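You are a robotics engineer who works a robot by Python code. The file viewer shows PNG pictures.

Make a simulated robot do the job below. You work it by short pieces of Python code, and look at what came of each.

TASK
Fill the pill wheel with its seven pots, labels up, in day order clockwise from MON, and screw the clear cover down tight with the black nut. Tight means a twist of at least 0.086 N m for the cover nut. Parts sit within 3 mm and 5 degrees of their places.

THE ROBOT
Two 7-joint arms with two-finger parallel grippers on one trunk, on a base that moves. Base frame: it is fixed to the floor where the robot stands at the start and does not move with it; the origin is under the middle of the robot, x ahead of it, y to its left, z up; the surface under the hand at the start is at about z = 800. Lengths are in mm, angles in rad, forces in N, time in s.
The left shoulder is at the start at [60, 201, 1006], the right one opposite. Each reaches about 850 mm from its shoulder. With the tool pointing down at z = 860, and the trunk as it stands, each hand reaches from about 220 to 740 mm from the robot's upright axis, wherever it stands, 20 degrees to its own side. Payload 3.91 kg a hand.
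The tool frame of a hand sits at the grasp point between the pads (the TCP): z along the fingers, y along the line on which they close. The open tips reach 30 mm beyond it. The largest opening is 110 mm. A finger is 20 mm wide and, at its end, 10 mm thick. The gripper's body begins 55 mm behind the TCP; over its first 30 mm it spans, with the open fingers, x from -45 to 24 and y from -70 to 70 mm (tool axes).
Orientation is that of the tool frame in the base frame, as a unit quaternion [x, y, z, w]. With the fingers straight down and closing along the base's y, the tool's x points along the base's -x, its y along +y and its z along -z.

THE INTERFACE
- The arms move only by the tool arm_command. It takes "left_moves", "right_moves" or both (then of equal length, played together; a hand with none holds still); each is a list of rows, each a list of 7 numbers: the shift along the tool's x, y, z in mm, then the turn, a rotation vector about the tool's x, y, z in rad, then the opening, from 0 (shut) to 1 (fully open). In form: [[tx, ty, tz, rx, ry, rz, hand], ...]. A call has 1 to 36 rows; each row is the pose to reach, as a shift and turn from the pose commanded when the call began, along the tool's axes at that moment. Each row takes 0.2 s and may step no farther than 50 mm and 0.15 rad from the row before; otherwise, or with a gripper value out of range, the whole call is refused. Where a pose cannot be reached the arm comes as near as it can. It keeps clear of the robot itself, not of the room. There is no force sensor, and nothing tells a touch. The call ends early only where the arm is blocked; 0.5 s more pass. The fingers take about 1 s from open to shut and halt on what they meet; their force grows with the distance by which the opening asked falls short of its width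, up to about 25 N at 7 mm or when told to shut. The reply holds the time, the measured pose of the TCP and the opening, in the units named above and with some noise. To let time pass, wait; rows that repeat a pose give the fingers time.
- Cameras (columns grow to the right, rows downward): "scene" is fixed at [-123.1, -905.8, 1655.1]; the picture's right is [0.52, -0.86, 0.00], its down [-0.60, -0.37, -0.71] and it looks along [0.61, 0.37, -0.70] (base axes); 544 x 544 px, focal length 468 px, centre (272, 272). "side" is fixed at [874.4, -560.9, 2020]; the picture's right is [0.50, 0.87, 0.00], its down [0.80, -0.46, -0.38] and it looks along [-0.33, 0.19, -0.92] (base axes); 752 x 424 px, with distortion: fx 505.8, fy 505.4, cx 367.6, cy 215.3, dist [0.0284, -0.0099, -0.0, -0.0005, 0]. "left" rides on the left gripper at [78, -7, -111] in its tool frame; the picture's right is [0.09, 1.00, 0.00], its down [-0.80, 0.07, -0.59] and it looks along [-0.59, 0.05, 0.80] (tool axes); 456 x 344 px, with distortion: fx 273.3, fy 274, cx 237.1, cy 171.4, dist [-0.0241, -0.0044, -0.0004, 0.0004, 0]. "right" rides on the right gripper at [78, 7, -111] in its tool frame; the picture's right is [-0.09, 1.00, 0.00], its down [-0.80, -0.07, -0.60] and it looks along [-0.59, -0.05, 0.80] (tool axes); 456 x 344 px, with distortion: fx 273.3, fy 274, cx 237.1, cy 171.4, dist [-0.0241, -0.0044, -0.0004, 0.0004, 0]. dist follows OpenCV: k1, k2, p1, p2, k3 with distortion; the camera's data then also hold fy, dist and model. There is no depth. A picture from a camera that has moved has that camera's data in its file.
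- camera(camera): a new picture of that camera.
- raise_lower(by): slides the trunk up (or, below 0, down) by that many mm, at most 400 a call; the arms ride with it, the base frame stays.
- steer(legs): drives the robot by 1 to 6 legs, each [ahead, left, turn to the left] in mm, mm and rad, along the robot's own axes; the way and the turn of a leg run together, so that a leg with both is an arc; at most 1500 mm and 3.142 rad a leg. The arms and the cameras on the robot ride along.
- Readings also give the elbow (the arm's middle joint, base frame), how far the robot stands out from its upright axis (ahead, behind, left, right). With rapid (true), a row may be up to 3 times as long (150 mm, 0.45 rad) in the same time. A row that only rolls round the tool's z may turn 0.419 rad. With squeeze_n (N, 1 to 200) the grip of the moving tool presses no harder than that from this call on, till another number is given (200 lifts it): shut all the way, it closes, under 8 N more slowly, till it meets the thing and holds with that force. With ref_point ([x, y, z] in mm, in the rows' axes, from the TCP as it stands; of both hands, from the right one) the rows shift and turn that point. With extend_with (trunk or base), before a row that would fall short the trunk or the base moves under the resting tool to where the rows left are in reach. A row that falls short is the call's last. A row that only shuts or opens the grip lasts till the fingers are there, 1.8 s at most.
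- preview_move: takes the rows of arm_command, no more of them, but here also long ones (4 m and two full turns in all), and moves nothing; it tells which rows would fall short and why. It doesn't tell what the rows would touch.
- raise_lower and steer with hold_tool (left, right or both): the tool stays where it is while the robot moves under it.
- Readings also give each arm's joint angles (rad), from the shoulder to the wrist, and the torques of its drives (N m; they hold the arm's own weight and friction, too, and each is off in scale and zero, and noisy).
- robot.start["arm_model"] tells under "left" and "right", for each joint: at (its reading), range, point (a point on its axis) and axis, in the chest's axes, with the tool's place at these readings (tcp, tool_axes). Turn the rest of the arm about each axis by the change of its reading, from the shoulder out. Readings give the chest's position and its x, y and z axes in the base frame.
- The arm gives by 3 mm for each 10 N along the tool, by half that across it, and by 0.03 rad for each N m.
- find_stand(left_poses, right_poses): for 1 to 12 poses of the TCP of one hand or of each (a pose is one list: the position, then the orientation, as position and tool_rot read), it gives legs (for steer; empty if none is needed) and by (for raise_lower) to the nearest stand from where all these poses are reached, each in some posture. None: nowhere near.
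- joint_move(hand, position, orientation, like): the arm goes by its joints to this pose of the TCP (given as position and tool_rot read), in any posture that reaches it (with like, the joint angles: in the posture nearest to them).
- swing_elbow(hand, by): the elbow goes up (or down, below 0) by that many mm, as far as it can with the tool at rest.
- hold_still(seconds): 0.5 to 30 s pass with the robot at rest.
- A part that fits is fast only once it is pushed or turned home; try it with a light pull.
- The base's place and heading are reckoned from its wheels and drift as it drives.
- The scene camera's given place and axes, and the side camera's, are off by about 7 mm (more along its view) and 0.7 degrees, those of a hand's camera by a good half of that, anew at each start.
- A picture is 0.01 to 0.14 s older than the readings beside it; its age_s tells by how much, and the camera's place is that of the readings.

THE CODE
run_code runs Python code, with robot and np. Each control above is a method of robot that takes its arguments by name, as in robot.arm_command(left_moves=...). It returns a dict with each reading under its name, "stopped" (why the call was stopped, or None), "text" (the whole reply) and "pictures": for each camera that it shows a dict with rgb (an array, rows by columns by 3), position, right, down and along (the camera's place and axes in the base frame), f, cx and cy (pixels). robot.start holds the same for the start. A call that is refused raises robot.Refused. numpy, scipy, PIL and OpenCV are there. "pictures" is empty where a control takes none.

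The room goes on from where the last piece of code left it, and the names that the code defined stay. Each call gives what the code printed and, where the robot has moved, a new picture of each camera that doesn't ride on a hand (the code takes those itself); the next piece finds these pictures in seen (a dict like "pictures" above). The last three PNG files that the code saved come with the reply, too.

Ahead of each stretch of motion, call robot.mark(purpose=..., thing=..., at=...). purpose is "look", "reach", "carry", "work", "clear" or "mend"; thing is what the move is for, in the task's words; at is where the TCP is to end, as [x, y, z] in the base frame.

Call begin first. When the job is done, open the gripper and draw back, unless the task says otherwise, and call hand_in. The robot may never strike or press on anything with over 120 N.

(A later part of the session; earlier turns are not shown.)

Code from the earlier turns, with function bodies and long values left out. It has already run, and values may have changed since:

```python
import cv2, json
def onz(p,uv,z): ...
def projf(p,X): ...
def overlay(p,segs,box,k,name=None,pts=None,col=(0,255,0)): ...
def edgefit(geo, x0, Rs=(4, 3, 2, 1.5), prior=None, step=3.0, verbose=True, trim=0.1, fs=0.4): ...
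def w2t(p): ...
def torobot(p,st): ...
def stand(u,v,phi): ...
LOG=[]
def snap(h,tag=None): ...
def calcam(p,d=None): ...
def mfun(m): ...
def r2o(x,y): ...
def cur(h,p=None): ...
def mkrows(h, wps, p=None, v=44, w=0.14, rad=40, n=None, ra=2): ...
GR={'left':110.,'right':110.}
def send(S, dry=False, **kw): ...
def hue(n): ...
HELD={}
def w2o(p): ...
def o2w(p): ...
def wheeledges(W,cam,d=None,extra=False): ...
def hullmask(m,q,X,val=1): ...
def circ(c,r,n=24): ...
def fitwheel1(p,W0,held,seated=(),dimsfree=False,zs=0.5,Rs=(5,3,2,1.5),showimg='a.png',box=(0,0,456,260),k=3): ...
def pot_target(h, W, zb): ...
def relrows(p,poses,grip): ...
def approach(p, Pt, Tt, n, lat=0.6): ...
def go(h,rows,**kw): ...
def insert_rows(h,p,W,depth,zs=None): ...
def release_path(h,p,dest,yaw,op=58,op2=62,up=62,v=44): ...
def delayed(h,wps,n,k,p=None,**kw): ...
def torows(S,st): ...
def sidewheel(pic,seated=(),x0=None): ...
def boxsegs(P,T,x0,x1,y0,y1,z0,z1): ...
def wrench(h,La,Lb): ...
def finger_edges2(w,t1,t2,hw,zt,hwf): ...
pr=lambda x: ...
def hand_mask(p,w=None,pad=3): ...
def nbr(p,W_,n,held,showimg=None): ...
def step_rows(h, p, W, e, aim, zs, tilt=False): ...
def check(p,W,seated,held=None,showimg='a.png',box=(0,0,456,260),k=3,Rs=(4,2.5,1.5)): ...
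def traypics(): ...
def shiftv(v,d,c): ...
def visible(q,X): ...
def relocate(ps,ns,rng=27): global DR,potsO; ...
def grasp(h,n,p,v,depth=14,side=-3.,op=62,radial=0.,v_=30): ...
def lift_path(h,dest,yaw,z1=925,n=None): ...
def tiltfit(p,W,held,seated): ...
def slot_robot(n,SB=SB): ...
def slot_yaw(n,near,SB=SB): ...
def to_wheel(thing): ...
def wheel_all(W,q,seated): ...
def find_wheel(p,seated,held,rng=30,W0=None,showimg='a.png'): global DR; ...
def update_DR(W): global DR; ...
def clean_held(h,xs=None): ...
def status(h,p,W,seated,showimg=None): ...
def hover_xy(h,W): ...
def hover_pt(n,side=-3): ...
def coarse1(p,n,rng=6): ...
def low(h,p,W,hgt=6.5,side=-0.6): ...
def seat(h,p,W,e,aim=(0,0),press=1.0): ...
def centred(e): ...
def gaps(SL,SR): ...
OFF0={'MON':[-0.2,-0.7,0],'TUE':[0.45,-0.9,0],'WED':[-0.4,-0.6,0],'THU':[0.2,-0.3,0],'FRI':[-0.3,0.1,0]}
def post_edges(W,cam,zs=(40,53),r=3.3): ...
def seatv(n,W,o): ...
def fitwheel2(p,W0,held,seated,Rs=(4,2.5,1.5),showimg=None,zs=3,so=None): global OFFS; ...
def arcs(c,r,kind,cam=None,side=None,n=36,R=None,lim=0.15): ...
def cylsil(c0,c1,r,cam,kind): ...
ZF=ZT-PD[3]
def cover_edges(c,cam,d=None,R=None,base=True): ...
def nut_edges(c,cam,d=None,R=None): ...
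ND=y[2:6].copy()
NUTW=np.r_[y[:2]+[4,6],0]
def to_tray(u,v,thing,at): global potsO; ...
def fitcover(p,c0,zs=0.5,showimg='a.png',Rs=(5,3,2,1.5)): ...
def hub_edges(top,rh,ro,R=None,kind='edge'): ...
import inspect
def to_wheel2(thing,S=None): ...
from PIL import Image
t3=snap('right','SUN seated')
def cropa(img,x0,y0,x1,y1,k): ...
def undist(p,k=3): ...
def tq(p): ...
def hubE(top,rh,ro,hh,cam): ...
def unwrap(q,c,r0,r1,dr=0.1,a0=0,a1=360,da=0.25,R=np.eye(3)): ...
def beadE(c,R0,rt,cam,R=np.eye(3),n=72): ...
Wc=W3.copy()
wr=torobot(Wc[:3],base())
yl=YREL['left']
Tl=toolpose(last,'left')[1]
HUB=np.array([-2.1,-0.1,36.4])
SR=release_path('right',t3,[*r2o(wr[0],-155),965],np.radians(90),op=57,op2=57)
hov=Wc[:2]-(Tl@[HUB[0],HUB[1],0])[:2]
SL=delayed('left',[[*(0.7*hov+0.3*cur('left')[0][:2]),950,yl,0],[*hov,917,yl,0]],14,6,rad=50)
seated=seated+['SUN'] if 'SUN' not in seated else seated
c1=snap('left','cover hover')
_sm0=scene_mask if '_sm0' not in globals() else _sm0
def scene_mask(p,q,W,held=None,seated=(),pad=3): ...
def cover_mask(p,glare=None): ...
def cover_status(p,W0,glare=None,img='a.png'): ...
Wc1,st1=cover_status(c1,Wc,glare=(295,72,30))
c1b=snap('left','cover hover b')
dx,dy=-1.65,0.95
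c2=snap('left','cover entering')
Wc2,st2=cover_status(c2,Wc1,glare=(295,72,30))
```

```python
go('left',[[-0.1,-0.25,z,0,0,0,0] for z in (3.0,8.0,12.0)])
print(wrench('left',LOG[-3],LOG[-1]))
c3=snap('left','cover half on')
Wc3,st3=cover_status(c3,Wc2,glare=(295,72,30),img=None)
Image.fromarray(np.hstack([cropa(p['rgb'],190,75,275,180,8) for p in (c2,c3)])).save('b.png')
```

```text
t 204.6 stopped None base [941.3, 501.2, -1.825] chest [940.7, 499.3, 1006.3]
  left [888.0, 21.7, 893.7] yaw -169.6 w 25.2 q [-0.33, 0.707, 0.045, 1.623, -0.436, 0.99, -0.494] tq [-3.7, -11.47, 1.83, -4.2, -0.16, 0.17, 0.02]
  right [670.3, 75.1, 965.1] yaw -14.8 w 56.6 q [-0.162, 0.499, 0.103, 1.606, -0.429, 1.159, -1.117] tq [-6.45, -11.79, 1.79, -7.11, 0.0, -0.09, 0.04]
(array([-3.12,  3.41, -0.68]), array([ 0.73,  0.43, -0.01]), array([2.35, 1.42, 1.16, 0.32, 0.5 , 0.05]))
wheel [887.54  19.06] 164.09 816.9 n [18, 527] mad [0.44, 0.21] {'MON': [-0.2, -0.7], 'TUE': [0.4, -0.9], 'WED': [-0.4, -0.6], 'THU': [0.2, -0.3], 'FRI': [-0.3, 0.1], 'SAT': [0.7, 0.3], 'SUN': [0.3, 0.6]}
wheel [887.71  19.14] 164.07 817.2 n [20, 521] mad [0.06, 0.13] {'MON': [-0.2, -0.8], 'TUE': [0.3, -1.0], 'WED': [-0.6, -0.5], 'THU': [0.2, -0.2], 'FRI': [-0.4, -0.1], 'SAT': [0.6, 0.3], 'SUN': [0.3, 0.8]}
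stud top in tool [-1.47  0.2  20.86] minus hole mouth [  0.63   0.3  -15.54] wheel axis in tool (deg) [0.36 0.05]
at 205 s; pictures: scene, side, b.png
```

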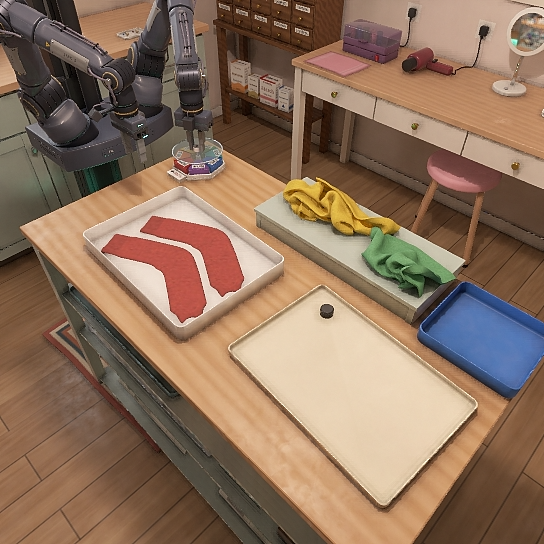

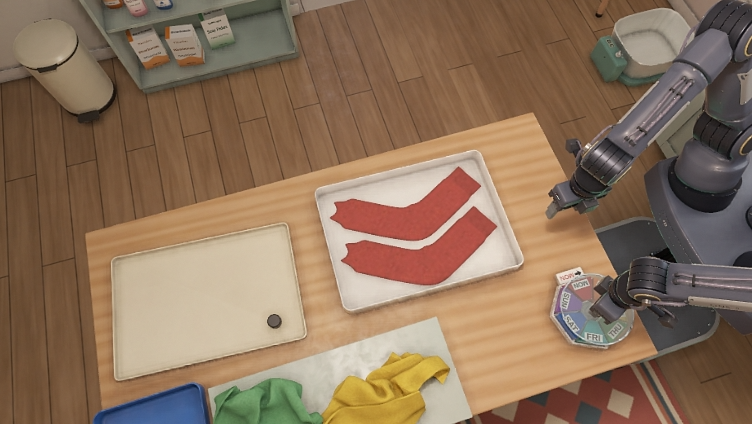

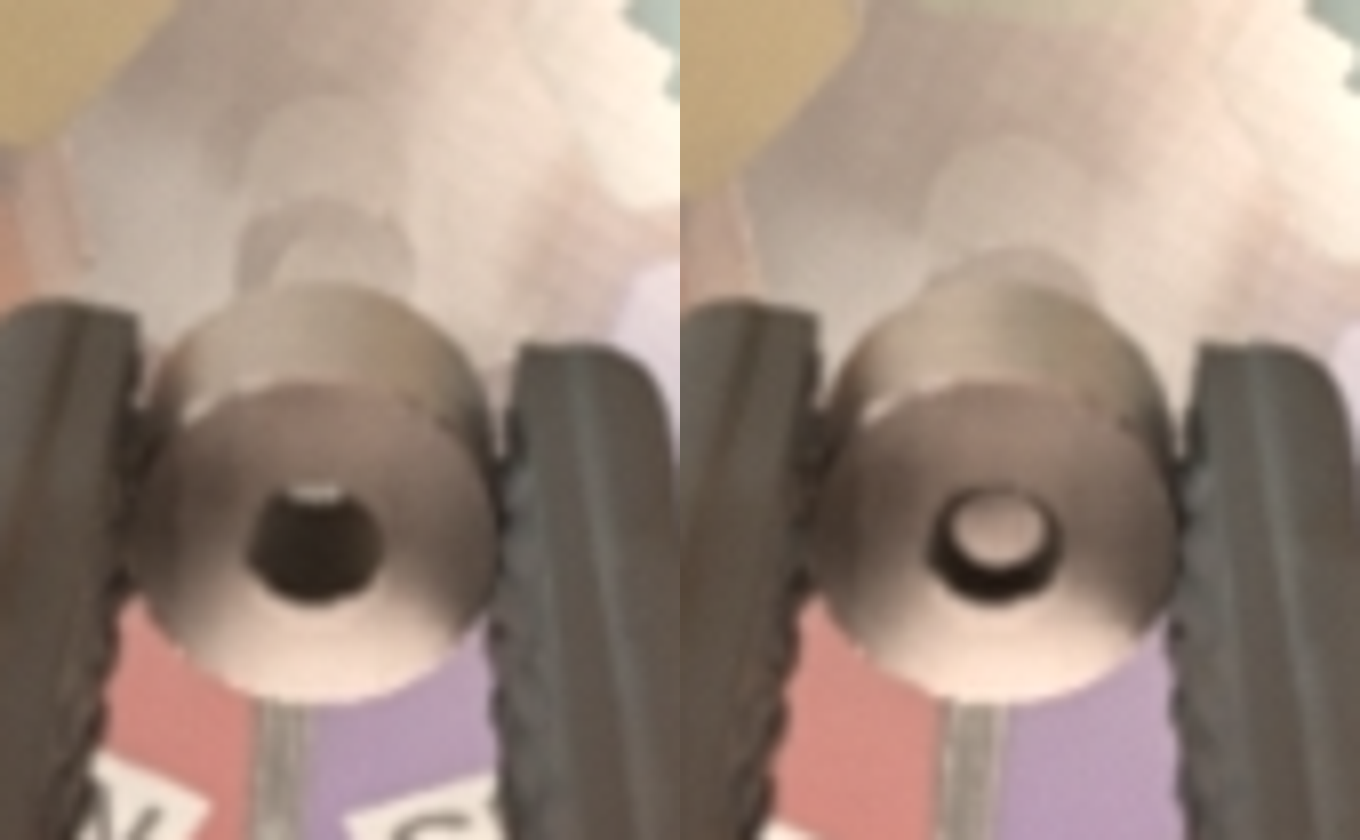

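```python
go('left',[[0.45,0.2,z,0,0,0,0] for z in (4.0,10.0,14.5,17.3)])
print(wrench('left',LOG[-2],LOG[-1]))
c4=snap('left','cover on')
Wc4,st4=cover_status(c4,Wc3,glare=(295,72,30),img='a.png')
print('cover underside above rim',54.5+(st4-HUB)[2])
Image.fromarray(np.hstack([cropa(p['rgb'],190,75,275,180,8) for p in (c3,c4)])).save('b.png')
```

```text
t 205.9 stopped None base [941.3, 501.2, -1.825] chest [940.6, 499.4, 1006.3]
  left [888.1, 20.9, 876.6] yaw -169.7 w 25.2 q [-0.321, 0.733, 0.038, 1.637, -0.445, 0.944, -0.489] tq [-2.99, -11.4, 1.42, -3.51, -0.34, 0.33, 0.03]
  right [670.2, 75.2, 965.1] yaw -14.8 w 56.6 q [-0.162, 0.499, 0.103, 1.606, -0.429, 1.159, -1.117] tq [-6.58, -11.22, 1.86, -7.29, 0.03, -0.06, 0.04]
(array([-2.56,  1.05, -0.83]), array([0.34, 0.28, 0.01]), array([2.33, 1.41, 1.19, 0.32, 0.5 , 0.05]))
wheel [887.28  20.31] 164.04 818.0 n [29, 511] mad [0.27, 0.21] {'MON': [-0.2, -0.7], 'TUE': [0.4, -0.9], 'WED': [-0.5, -0.5], 'THU': [0.3, -0.3], 'FRI': [-0.4, 0.1], 'SAT': [0.7, 0.3], 'SUN': [0.3, 0.6]}
wheel [887.38  20.34] 164.06 818.1 n [7, 502] mad [0.06, 0.14] {'MON': [-0.2, -0.8], 'TUE': [0.3, -1.0], 'WED': [-0.6, -0.4], 'THU': [0.4, -0.3], 'FRI': [-0.5, -0.0], 'SAT': [0.7, 0.4], 'SUN': [0.3, 0.6]}
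stud top in tool [-1.49 -0.25  4.3 ] minus hole mouth [  0.61  -0.15 -32.1 ] wheel axis in tool (deg) [0.15 0.02]
cover underside above rim 22.39813124341316
at 206 s; pictures: scene, side, a.png, b.png
```

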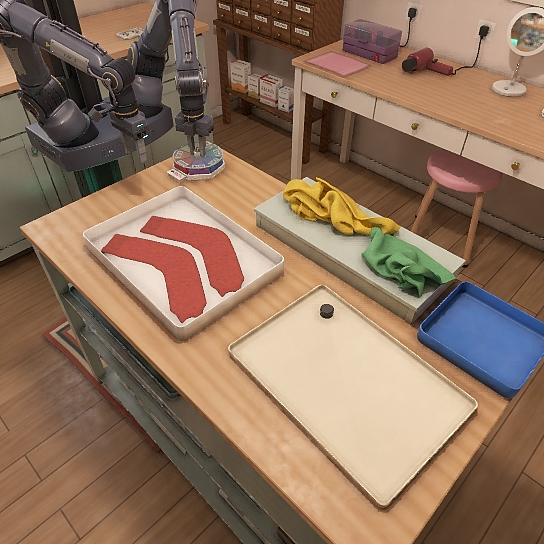

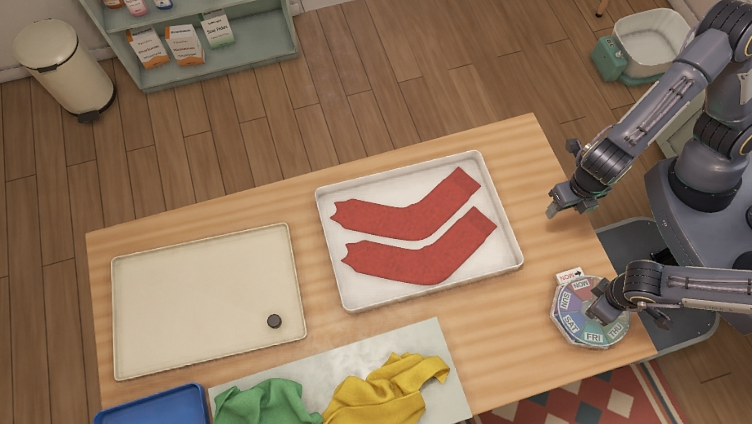

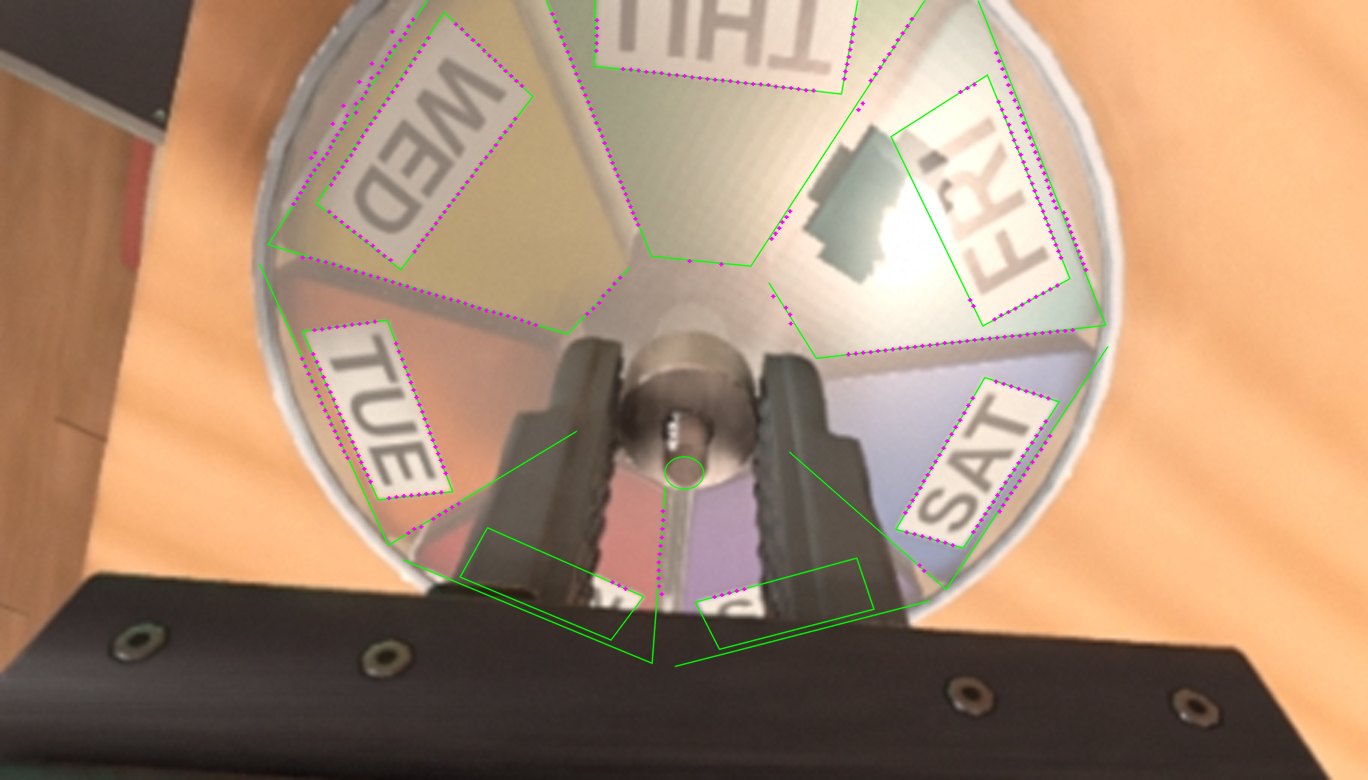

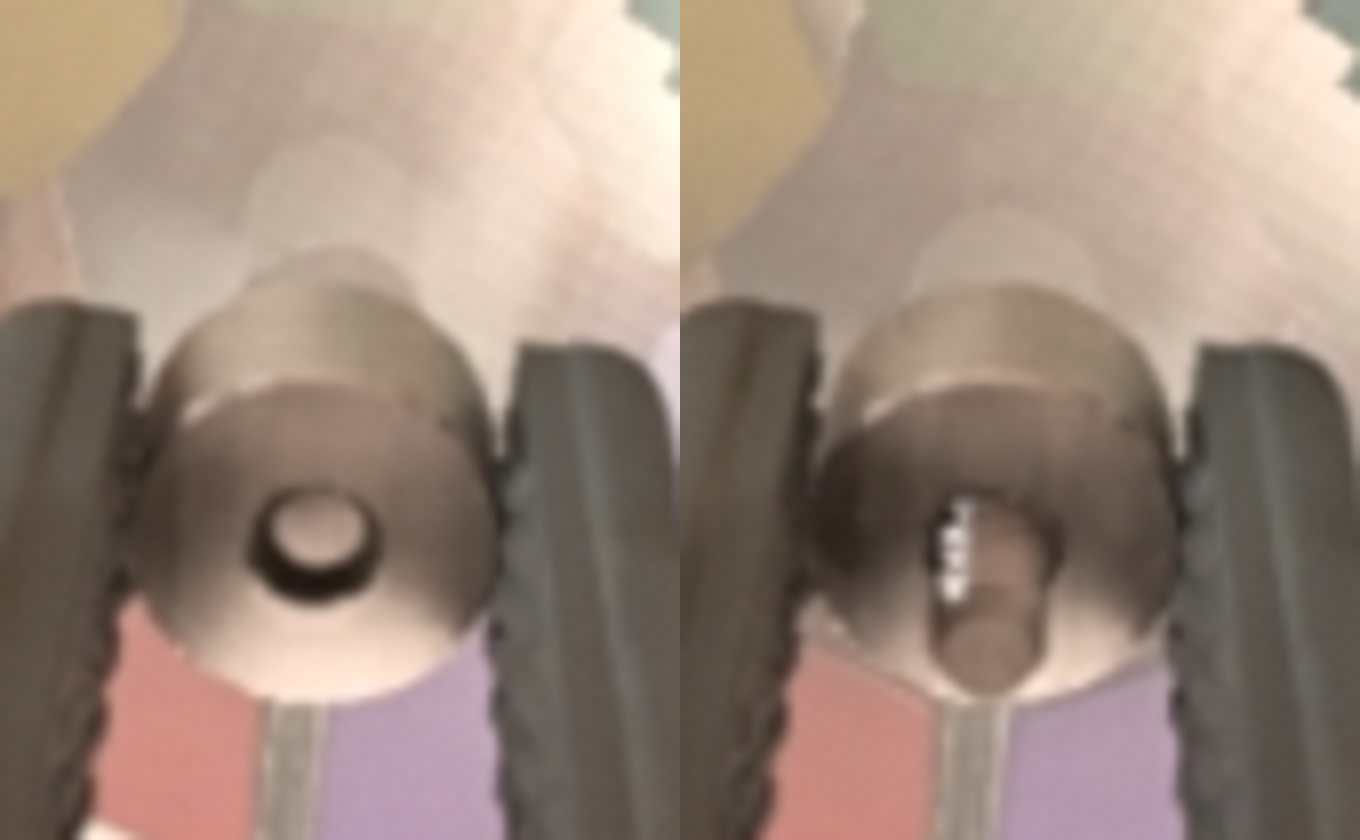

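```python
update_DR(np.r_[887.5,20.3,np.radians(164.0),818])
NS=(40,-617); print(w2t(NUTW[:2]) if len(NUTW)>2 else w2t(NUTW), NUTW)
nr=torobot(np.r_[NUTW[:2],0],stand(*NS,0)); print(nr)
P,T,y=cur('left',c4); GR['left']=0.
ps,st=release_path('left',c4,[*r2o(nr[0],nr[1]),950],np.radians(20),op=50,op2=62,up=45)
ps=np.vstack([np.r_[P[:2],P[2]-1.5,y,0],np.r_[P[:2],P[2]-1.5,y,0],np.r_[P[:2],P[2]-1.5,y,50],ps[1:]])
print(ps.round(1)); SL=(ps,st); send({'left':SL},dry=True); GR['left']=0.
```

```text
DR [-32.5   38.43] -2.25 stand [815.99 702.54] -89.3
[ 688.58 -496.66] [ 557.76 -640.09    0.  ]
[648.58 120.34   0.23]
[[ 888.9   20.4  875.4   -1.1    0. ]
 [ 888.9   20.4  875.4   -1.1    0. ]
 [ 888.9   20.4  875.4   -1.1   50. ]
 [ 888.9   20.4  891.3   -1.1   50. ]
 [ 888.9   20.4  920.2   -1.1   50. ]
 [ 889.2    7.2  945.3   -1.    50.9]
 [ 889.6   -9.4  947.4   -0.9   52. ]
 [ 890.   -26.   947.7   -0.8   53.1]
 [ 890.3  -42.5  948.    -0.6   54.2]
 [ 890.7  -59.1  948.3   -0.5   55.3]
 [ 891.1  -75.7  948.6   -0.3   56.4]
 [ 891.5  -92.2  948.9   -0.2   57.6]
 [ 891.9 -108.8  949.1   -0.1   58.7]
 [ 892.3 -125.4  949.4    0.1   59.8]
 [ 892.7 -142.   949.7    0.2   60.9]
 [ 892.9 -153.   949.9    0.3   61.6]
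 [ 893.1 -158.5  950.     0.3   62. ]]
rows 17 preview: every row is in reach
at 206 s; pictures: scene, side
```

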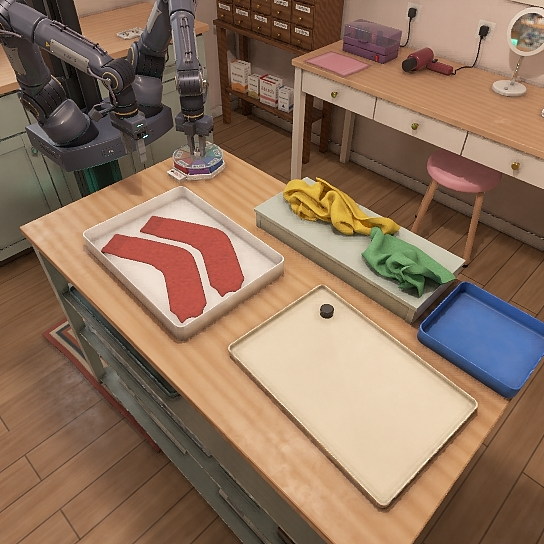

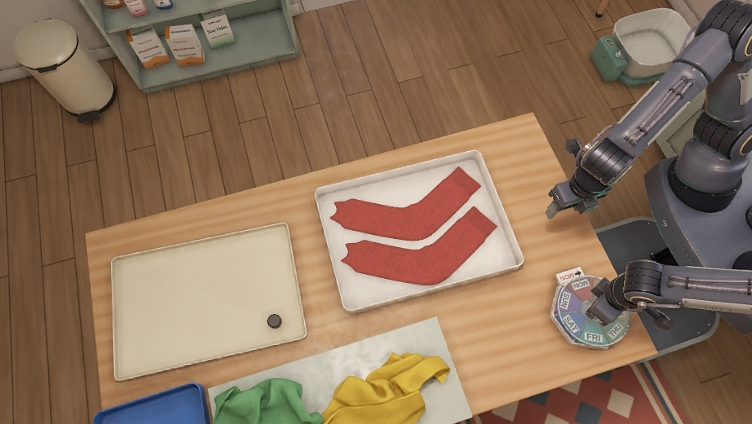

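```python
ps=np.delete(ps,1,0)
robot.mark(purpose='clear',thing='clear cover',at=[float(v) for v in ps[-1][:3]])
send({'left':(ps,st)})
HELD.pop('left',None); HELD.pop('right',None)
d1=snap('left','after cover'); d2=snap('right','after cover')
Image.fromarray(np.hstack([d1['rgb'],d2['rgb']])).resize((1824,688),Image.LANCZOS).save('b.png')
sp=robot.camera(camera='side')['pictures']['side']; sc=robot.camera(camera='scene')['pictures']['scene']
Image.fromarray(np.hstack([cropa(sp['rgb'],535,255,645,365,7),cropa(sc['rgb'],155,120,232,197,10)])).save('a.png')
```

```text
rows 16 preview: every row is in reach
t 210.0 stopped None base [941.3, 501.2, -1.825] chest [940.7, 499.1, 1006.3]
  left [893.7, -158.4, 947.9] yaw -84.4 w 61.1 q [-0.29, 1.07, -0.232, 0.677, -0.143, 1.471, 0.545] tq [-5.32, -16.51, 0.63, -5.63, -0.09, -0.14, 0.07]
  right [670.4, 75.2, 965.2] yaw -14.8 w 56.6 q [-0.164, 0.499, 0.103, 1.607, -0.429, 1.159, -1.117] tq [-6.35, -10.97, 1.72, -7.39, 0.02, -0.02, 0.03]
at 210 s; pictures: scene, side, b.png, a.png
```

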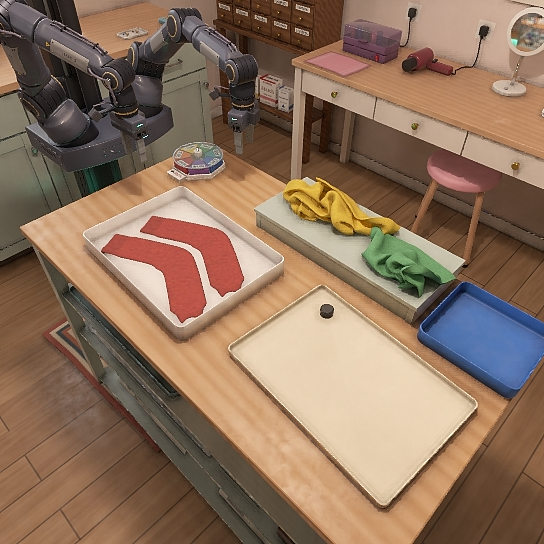

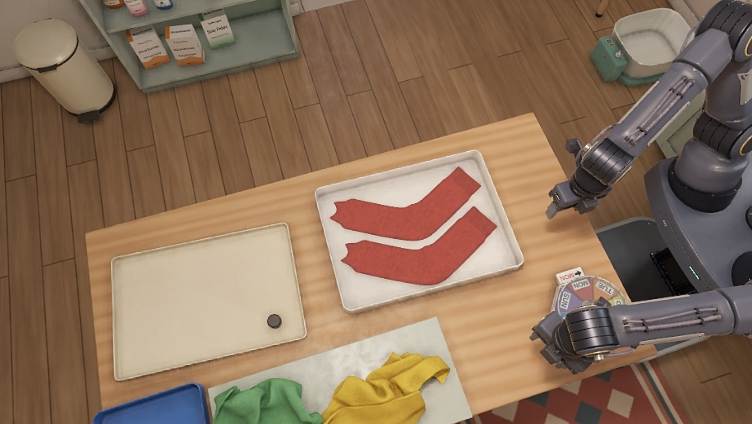

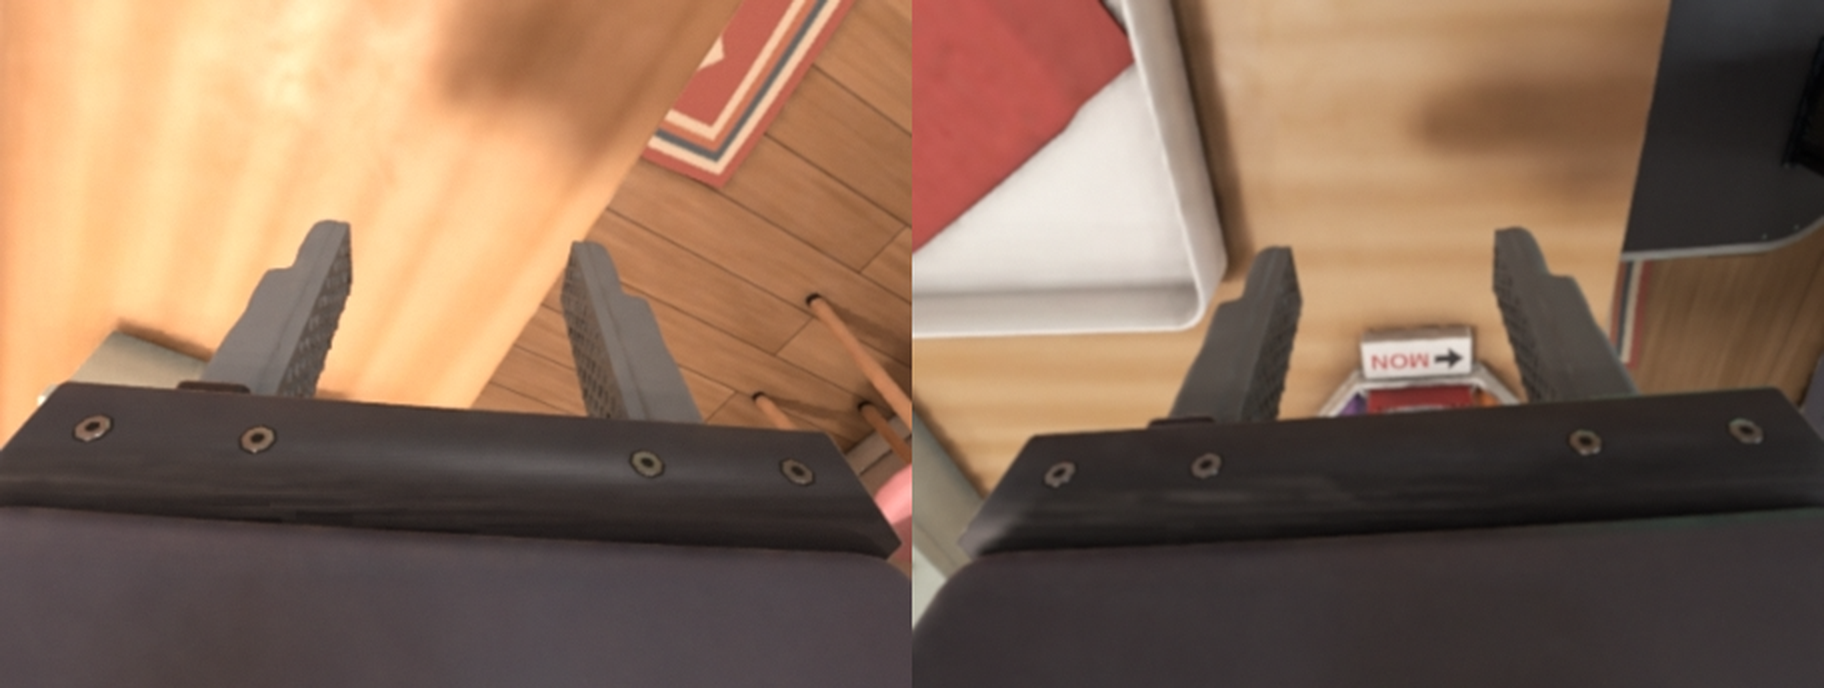

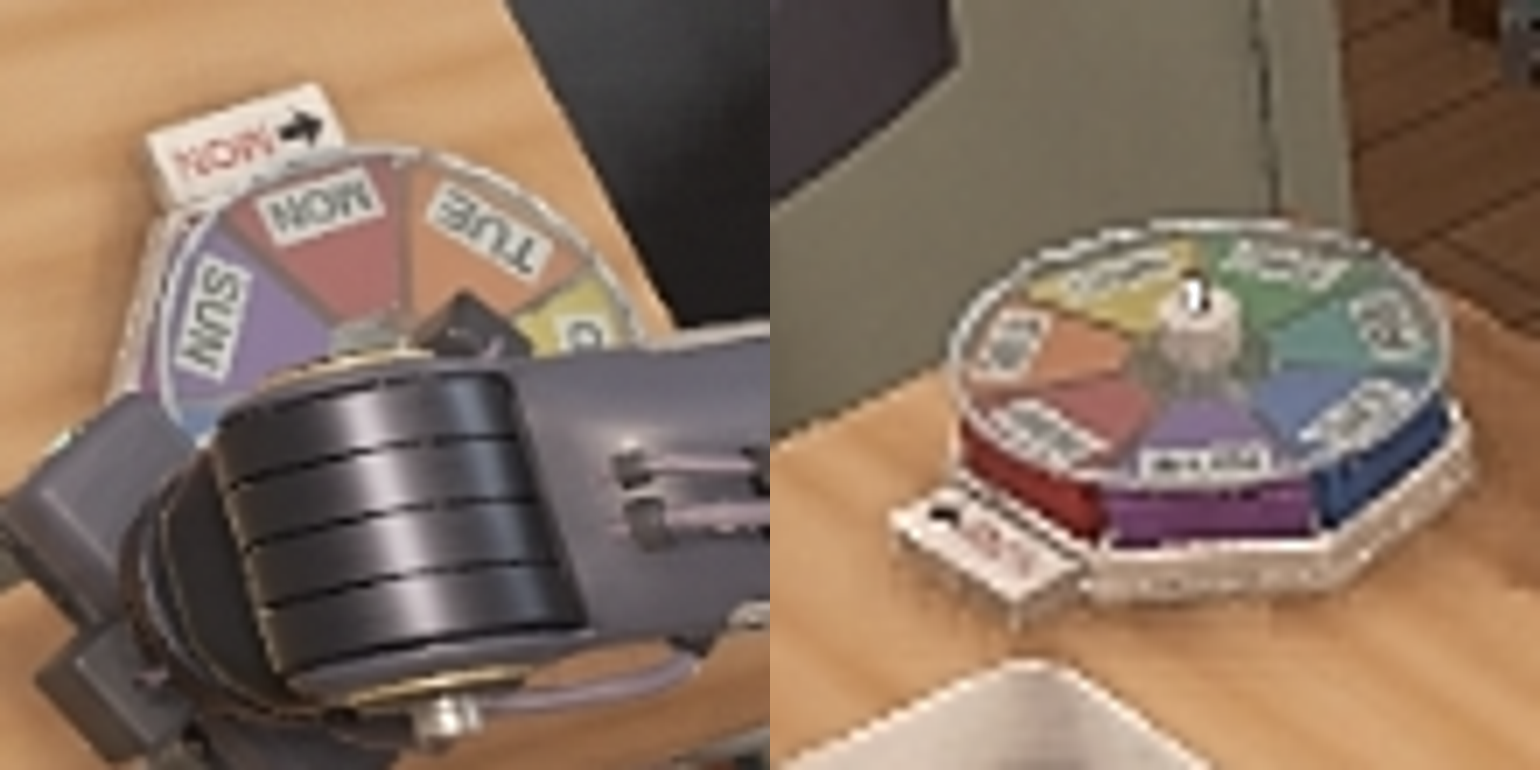

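```python
to_tray(38,-617,'black nut',NUTW[:2] if len(NUTW)==2 else NUTW)
n1=snap('left','nut approach')
Image.fromarray(cropa(n1['rgb'],0,0,456,240,3)).save('a.png')
```

```text
[[ -12.85 -487.1    -0.01]
 [   0.   -581.19    1.57]]
t 216.6 stopped None base [1.9, 380.4, -0.261] chest [4.5, 377.7, 1006.4]
  left [661.6, 325.1, 948.9] yaw 5.0 w 61.1 q [-0.29, 1.068, -0.23, 0.677, -0.143, 1.47, 0.543] tq [-5.32, -16.17, 1.11, -6.41, -0.07, -0.03, 0.0]
  right [427.4, 105.0, 964.7] yaw 74.7 w 56.6 q [-0.164, 0.497, 0.103, 1.607, -0.429, 1.159, -1.115] tq [-6.15, -11.58, 1.94, -6.95, 0.03, -0.1, 0.03]
corner [-54.31 336.93] 0.2
[[  90.42 -954.11   -0.  ]]
t 221.8 stopped None base [-168.6, -602.0, -0.266] chest [-166.5, -603.1, 1006.0]
  left [491.2, -658.5, 948.9] yaw 4.9 w 61.1 q [-0.29, 1.07, -0.232, 0.677, -0.145, 1.471, 0.543] tq [-5.08, -16.06, 0.93, -6.44, 0.09, 0.0, 0.0]
  right [255.8, -877.4, 964.7] yaw 74.7 w 56.6 q [-0.164, 0.497, 0.103, 1.607, -0.429, 1.157, -1.117] tq [-6.47, -11.0, 1.67, -7.72, -0.02, 0.02, 0.06]
aim (38, -617) got [  40.94 -654.1 ] 0.2
at 222 s; pictures: scene, side, a.png
```

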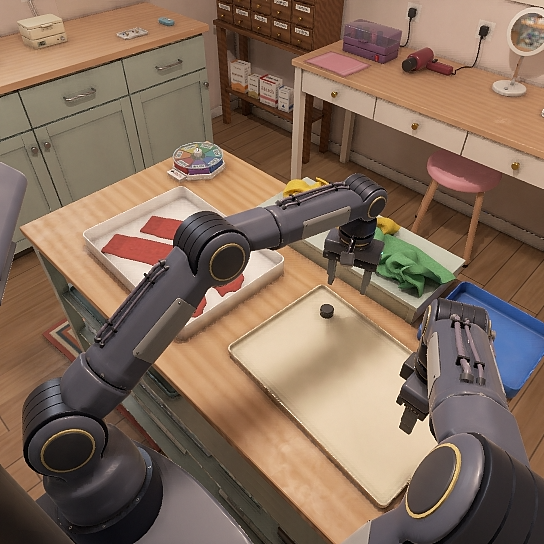

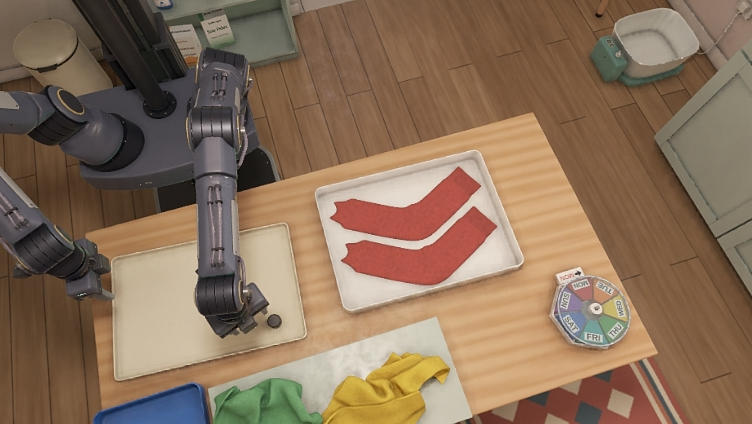

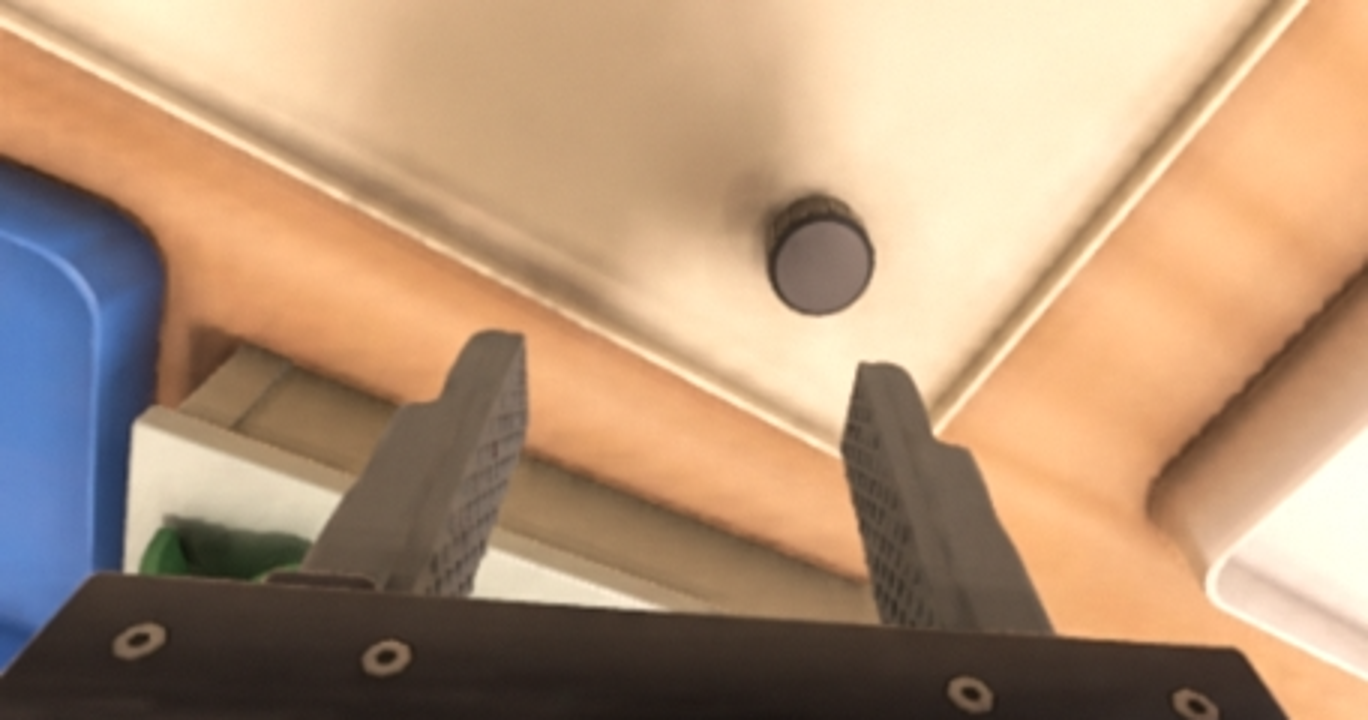

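```python
def fitnut(p,c0,zs=0.3,showimg='a.png',Rs=(5,3,2,1.5),free=False):
    q=calcam(p); mf=mfun(hand_mask(p))
    if free:
        g=lambda x:[(q,nut_edges(x[:3],q['position'],d=x[3:7]),mf)]; x0=np.r_[c0,ND]
        pr=lambda x:np.r_[(x[2]-c0[2])/zs*0.3,(x[3:]-ND)*0.1]
    else:
        g=lambda x:[(q,nut_edges(x,q['position']),mf)]; x0=np.array(c0,float); pr=lambda x:[(x[2]-c0[2])/zs*0.3]
    x,info=edgefit(g,x0,Rs=Rs,step=1.5,prior=pr)
    print('nut',x,'base in tool',p['T'].T@(x[:3]-p['P']))
    if showimg:
        u=projf(q,np.array([x[:3]+[0,0,10]]))[0].astype(int); b=(max(0,u[0]-45),max(0,u[1]-45),u[0]+45,u[1]+45)
        overlay(q,[(e[0],e[1]) for e in g(x)[0][1] if e[2]],b,9,showimg,pts=info['M'][0][2])
    return x
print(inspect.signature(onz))
q=calcam(n1); c=onz(q,[822/3,265/3],ZF+19); print(c)
c=np.array(c).reshape(-1)[:2]
N1=fitnut(n1,np.r_[c,ZF]); fitnut(n1,N1,free=True,showimg=None)
print('expected',w2o(np.r_[NUTW[:2],0]))
Image.fromarray(np.hstack([cropa(seen['side']['rgb'],535,255,645,365,7),cropa(seen['scene']['rgb'],155,120,232,197,10)])).save('b.png')
try: print(sidewheel(seen['side'],seated))
except Exception as e: print('sidewheel',e)
```

```text
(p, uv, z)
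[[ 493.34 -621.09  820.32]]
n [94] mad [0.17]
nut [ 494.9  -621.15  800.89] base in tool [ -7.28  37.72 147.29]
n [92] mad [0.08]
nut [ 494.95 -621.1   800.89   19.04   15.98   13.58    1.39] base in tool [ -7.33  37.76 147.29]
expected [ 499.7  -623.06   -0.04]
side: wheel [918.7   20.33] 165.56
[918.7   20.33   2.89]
at 222 s; pictures: a.png, b.png
```

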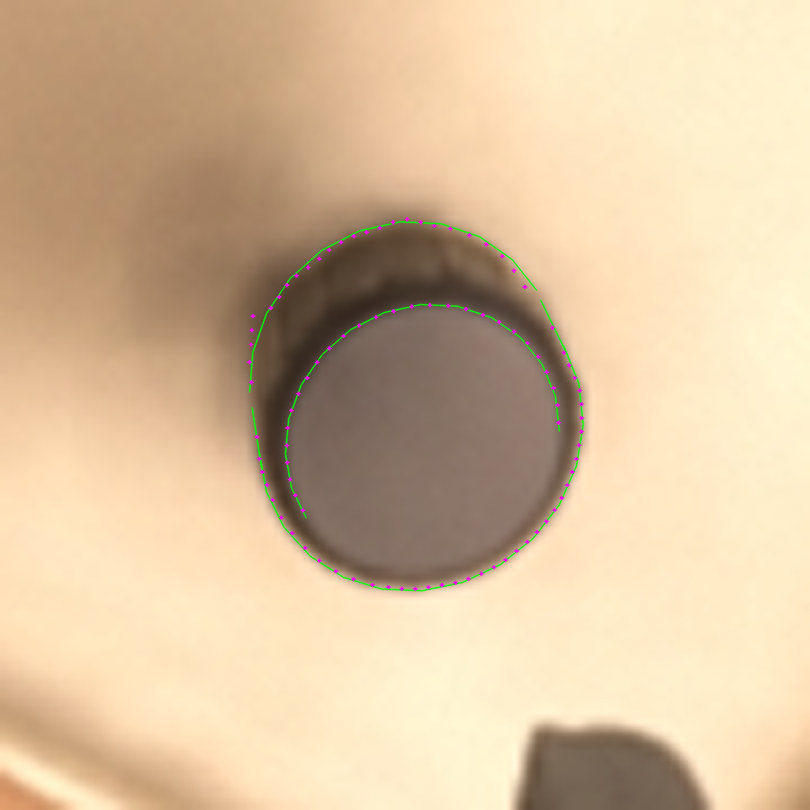

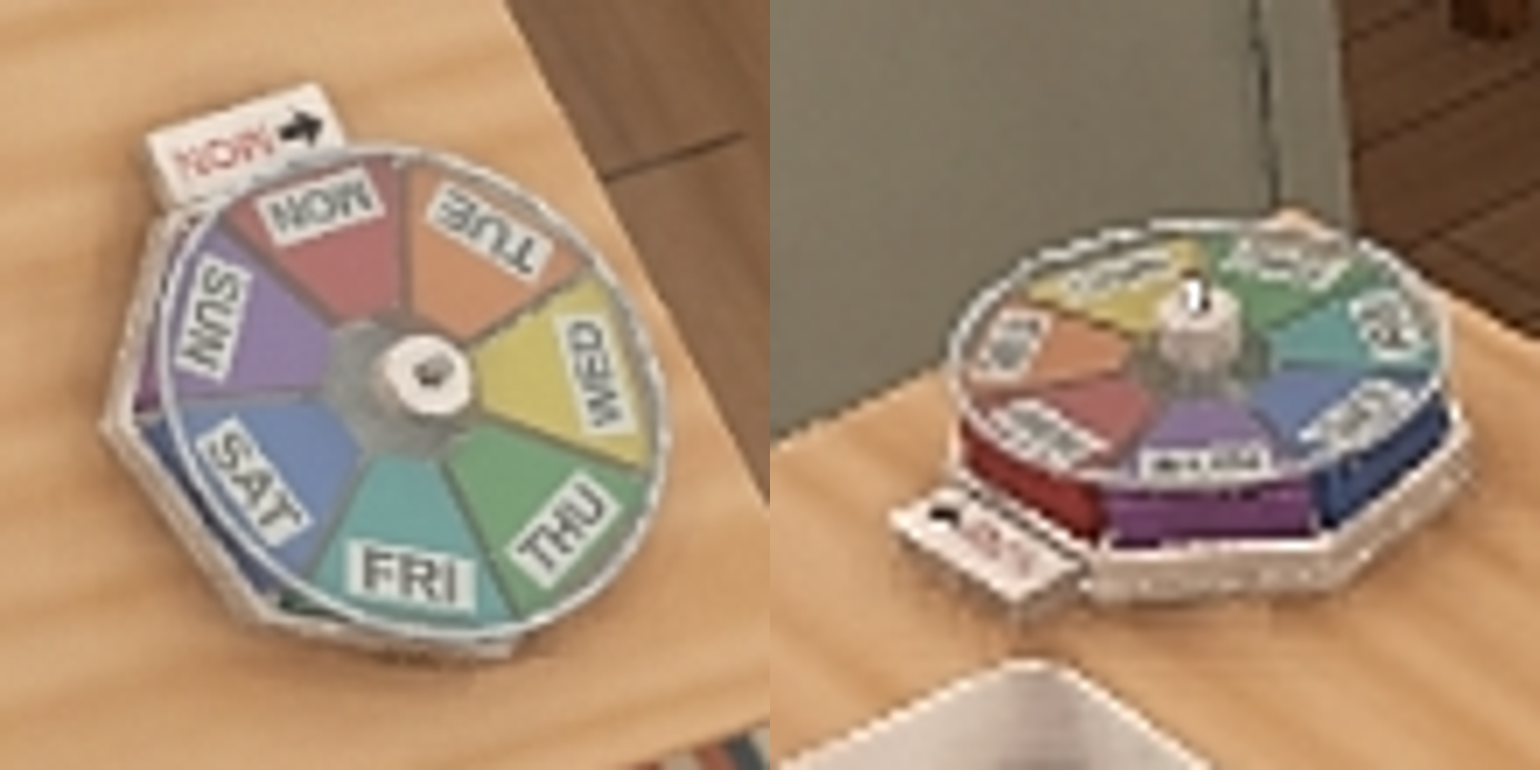

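```python
print([ (k,v) for k,v in LOG[-5].items() if 'allow' in k or k=='time'], LOG[-5]['left_joint angles'])
print([ (k,v) for k,v in LOG[-4].items() if 'allow' in k or k=='time'], LOG[-4]['left_joint angles'])
print([j['range'] for j in robot.start['arm_model']['left']['joints']] if 'joints' in robot.start['arm_model']['left'] else robot.start['arm_model']['left'])
robot.mark(purpose='reach',thing='black nut',at=[float(N1[0]),float(N1[1]),835.])
S=mkrows('left',[[N1[0],N1[1],895,np.radians(45),58],[N1[0],N1[1],858,np.radians(50),55]],n1,v=30,rad=30)
print(S[0].round(1)); send({'left':S})
n2=snap('left','nut hover'); N2=fitnut(n2,N1); fitnut(n2,N2,free=True,showimg=None)
```

```text
[('time', 204.6), ("left joints allow a turn about the tool's z of", [2.793, -4.538])] [-0.33, 0.707, 0.045, 1.623, -0.436, 0.99, -0.494]
[('time', 205.9), ("left joints allow a turn about the tool's z of", [2.793, -4.538])] [-0.321, 0.733, 0.038, 1.637, -0.445, 0.944, -0.489]
{'at': [-0.75416, 0.44331, 0.06894, 1.27933, -0.26721, 1.67796, 0.82641], 'range': [[-2.25147, 2.25147], [-1.46608, 2.05949], [-2.56563, 2.56563], [0.03491, 2.6529], [-2.86234, 2.86234], [-2.00713, 2.00713], [-3.00197, 3.00197]], 'point': [[59.1, 147.0, -151.0], [58.9, 202.3, 0.1], [90.5, 205.8, 96.4], [164.3, 214.0, 321.1], [231.5, 141.0, 331.9], [374.4, -14.1, 354.9], [374.5, -14.2, 284.9]], 'axis': [[-0.001, 0.3437, 0.9391], [0.685, 0.6844, -0.2498], [-0.3116, -0.0347, -0.9496], [0.7288, 0.6326, -0.2623], [-0.6736, 0.7311, -0.1083], [0.7354, 0.6776, 0.0002], [-0.0011, 0.0009, 1.0]], 'slides': [False, False, False, False, False, False, False], 'tcp': [374.6, -14.3, 149.9], 'tool_axes': [[-1.0, -0.0001, -0.0011], [-0.0001, 1.0, -0.0009], [0.0011, -0.0009, -1.0]]}
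[[ 491.5 -656.3  943.4    0.4   61.6]
 [ 492.1 -649.6  934.1    0.5   60.9]
 [ 493.1 -639.4  920.2    0.6   59.9]
 [ 494.  -629.9  904.4    0.7   58.7]
 [ 494.7 -622.7  882.4    0.8   57. ]
 [ 494.9 -621.2  866.2    0.9   55.7]
 [ 494.9 -621.1  858.     0.9   55. ]]
rows 7 preview: every row is in reach
t 224.2 stopped None base [-168.6, -601.8, -0.266] chest [-166.5, -603.1, 1006.0]
  left [494.7, -619.7, 859.9] yaw 34.8 w 54.9 q [-0.239, 1.091, -0.323, 0.892, -0.068, 1.213, 0.979] tq [-5.31, -15.49, 0.63, -5.85, -0.02, -0.02, 0.09]
  right [255.7, -877.5, 964.7] yaw 74.7 w 56.6 q [-0.164, 0.497, 0.103, 1.607, -0.429, 1.159, -1.115] tq [-6.53, -11.25, 1.91, -7.31, 0.01, -0.04, 0.05]
n [97] mad [0.28]
nut [ 494.14 -619.57  800.46] base in tool [-1.55 -0.67 59.9 ]
n [97] mad [0.22]
nut [ 494.27 -619.49  800.47   20.15   16.14   13.67    2.8 ] base in tool [-1.7  -0.68 59.9 ]
at 224 s; pictures: scene, side, a.png
```

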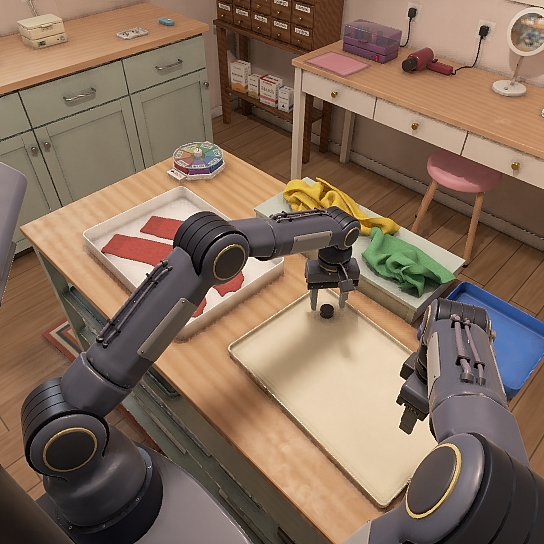

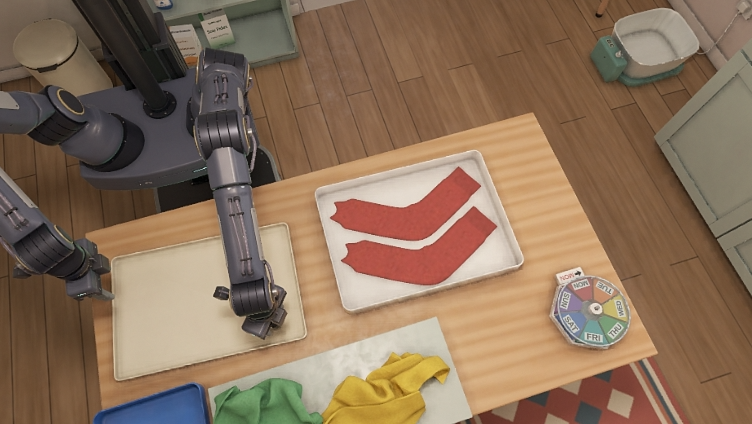

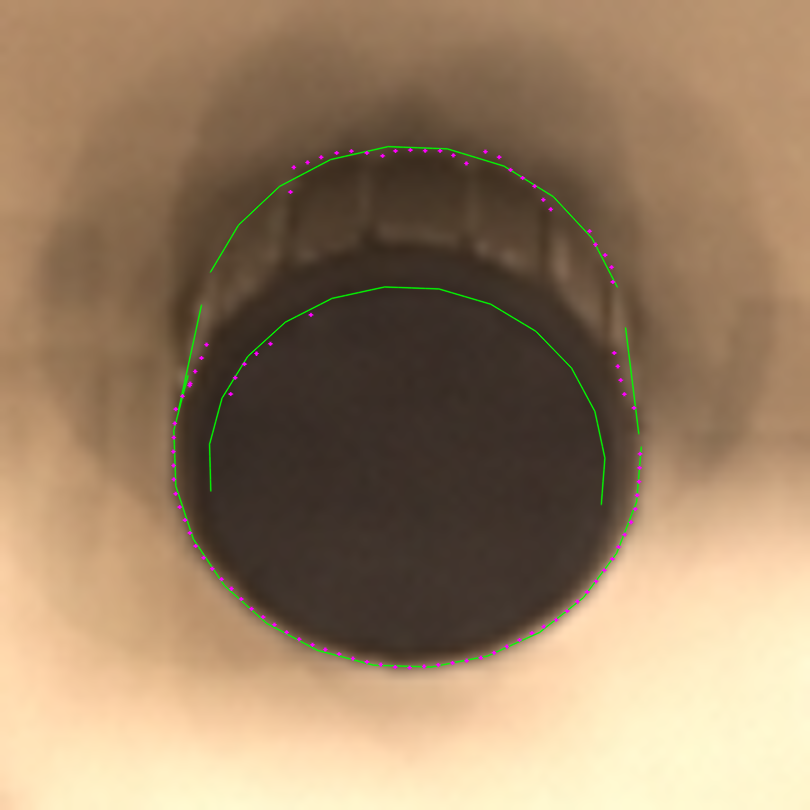

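```python
dx,dy=-1.3,-0.65
go('left',[[dx*0.6,dy*0.6,8,0,0,0,50/110],[dx,dy,19,0,0,0,45/110],[dx,dy,25.8,0,0,0,42/110],[dx,dy,25.8,0,0,0,0]])
n3=snap('left','nut held'); N3=fitnut(n3,N2); fitnut(n3,N3,free=True,showimg=None); print(n3['P'])
Image.fromarray(cropa(n3['rgb'],170,80,290,190,8)).save('b.png')
```

```text
t 226.2 stopped None base [-168.6, -601.8, -0.266] chest [-166.7, -603.2, 1006.0]
  left [495.8, -620.7, 834.0] yaw 35.0 w 30.7 q [-0.222, 1.129, -0.319, 0.899, -0.063, 1.162, 0.979] tq [-4.84, -15.0, 0.28, -5.09, -0.29, -0.05, -0.04]
  right [255.7, -877.6, 964.6] yaw 74.7 w 56.6 q [-0.164, 0.499, 0.103, 1.607, -0.429, 1.157, -1.117] tq [-6.38, -11.16, 1.8, -7.32, 0.01, -0.05, 0.01]
n [54] mad [0.19]
nut [ 496.37 -620.67  800.71] base in tool [-1.41  0.08 33.67]
n [53] mad [0.18]
nut [ 496.24 -620.78  800.71   21.06   15.99   13.91    2.89] base in tool [-1.25  0.06 33.67]
[ 495.35 -621.51  834.38]
at 226 s; pictures: scene, side, a.png, b.png
```

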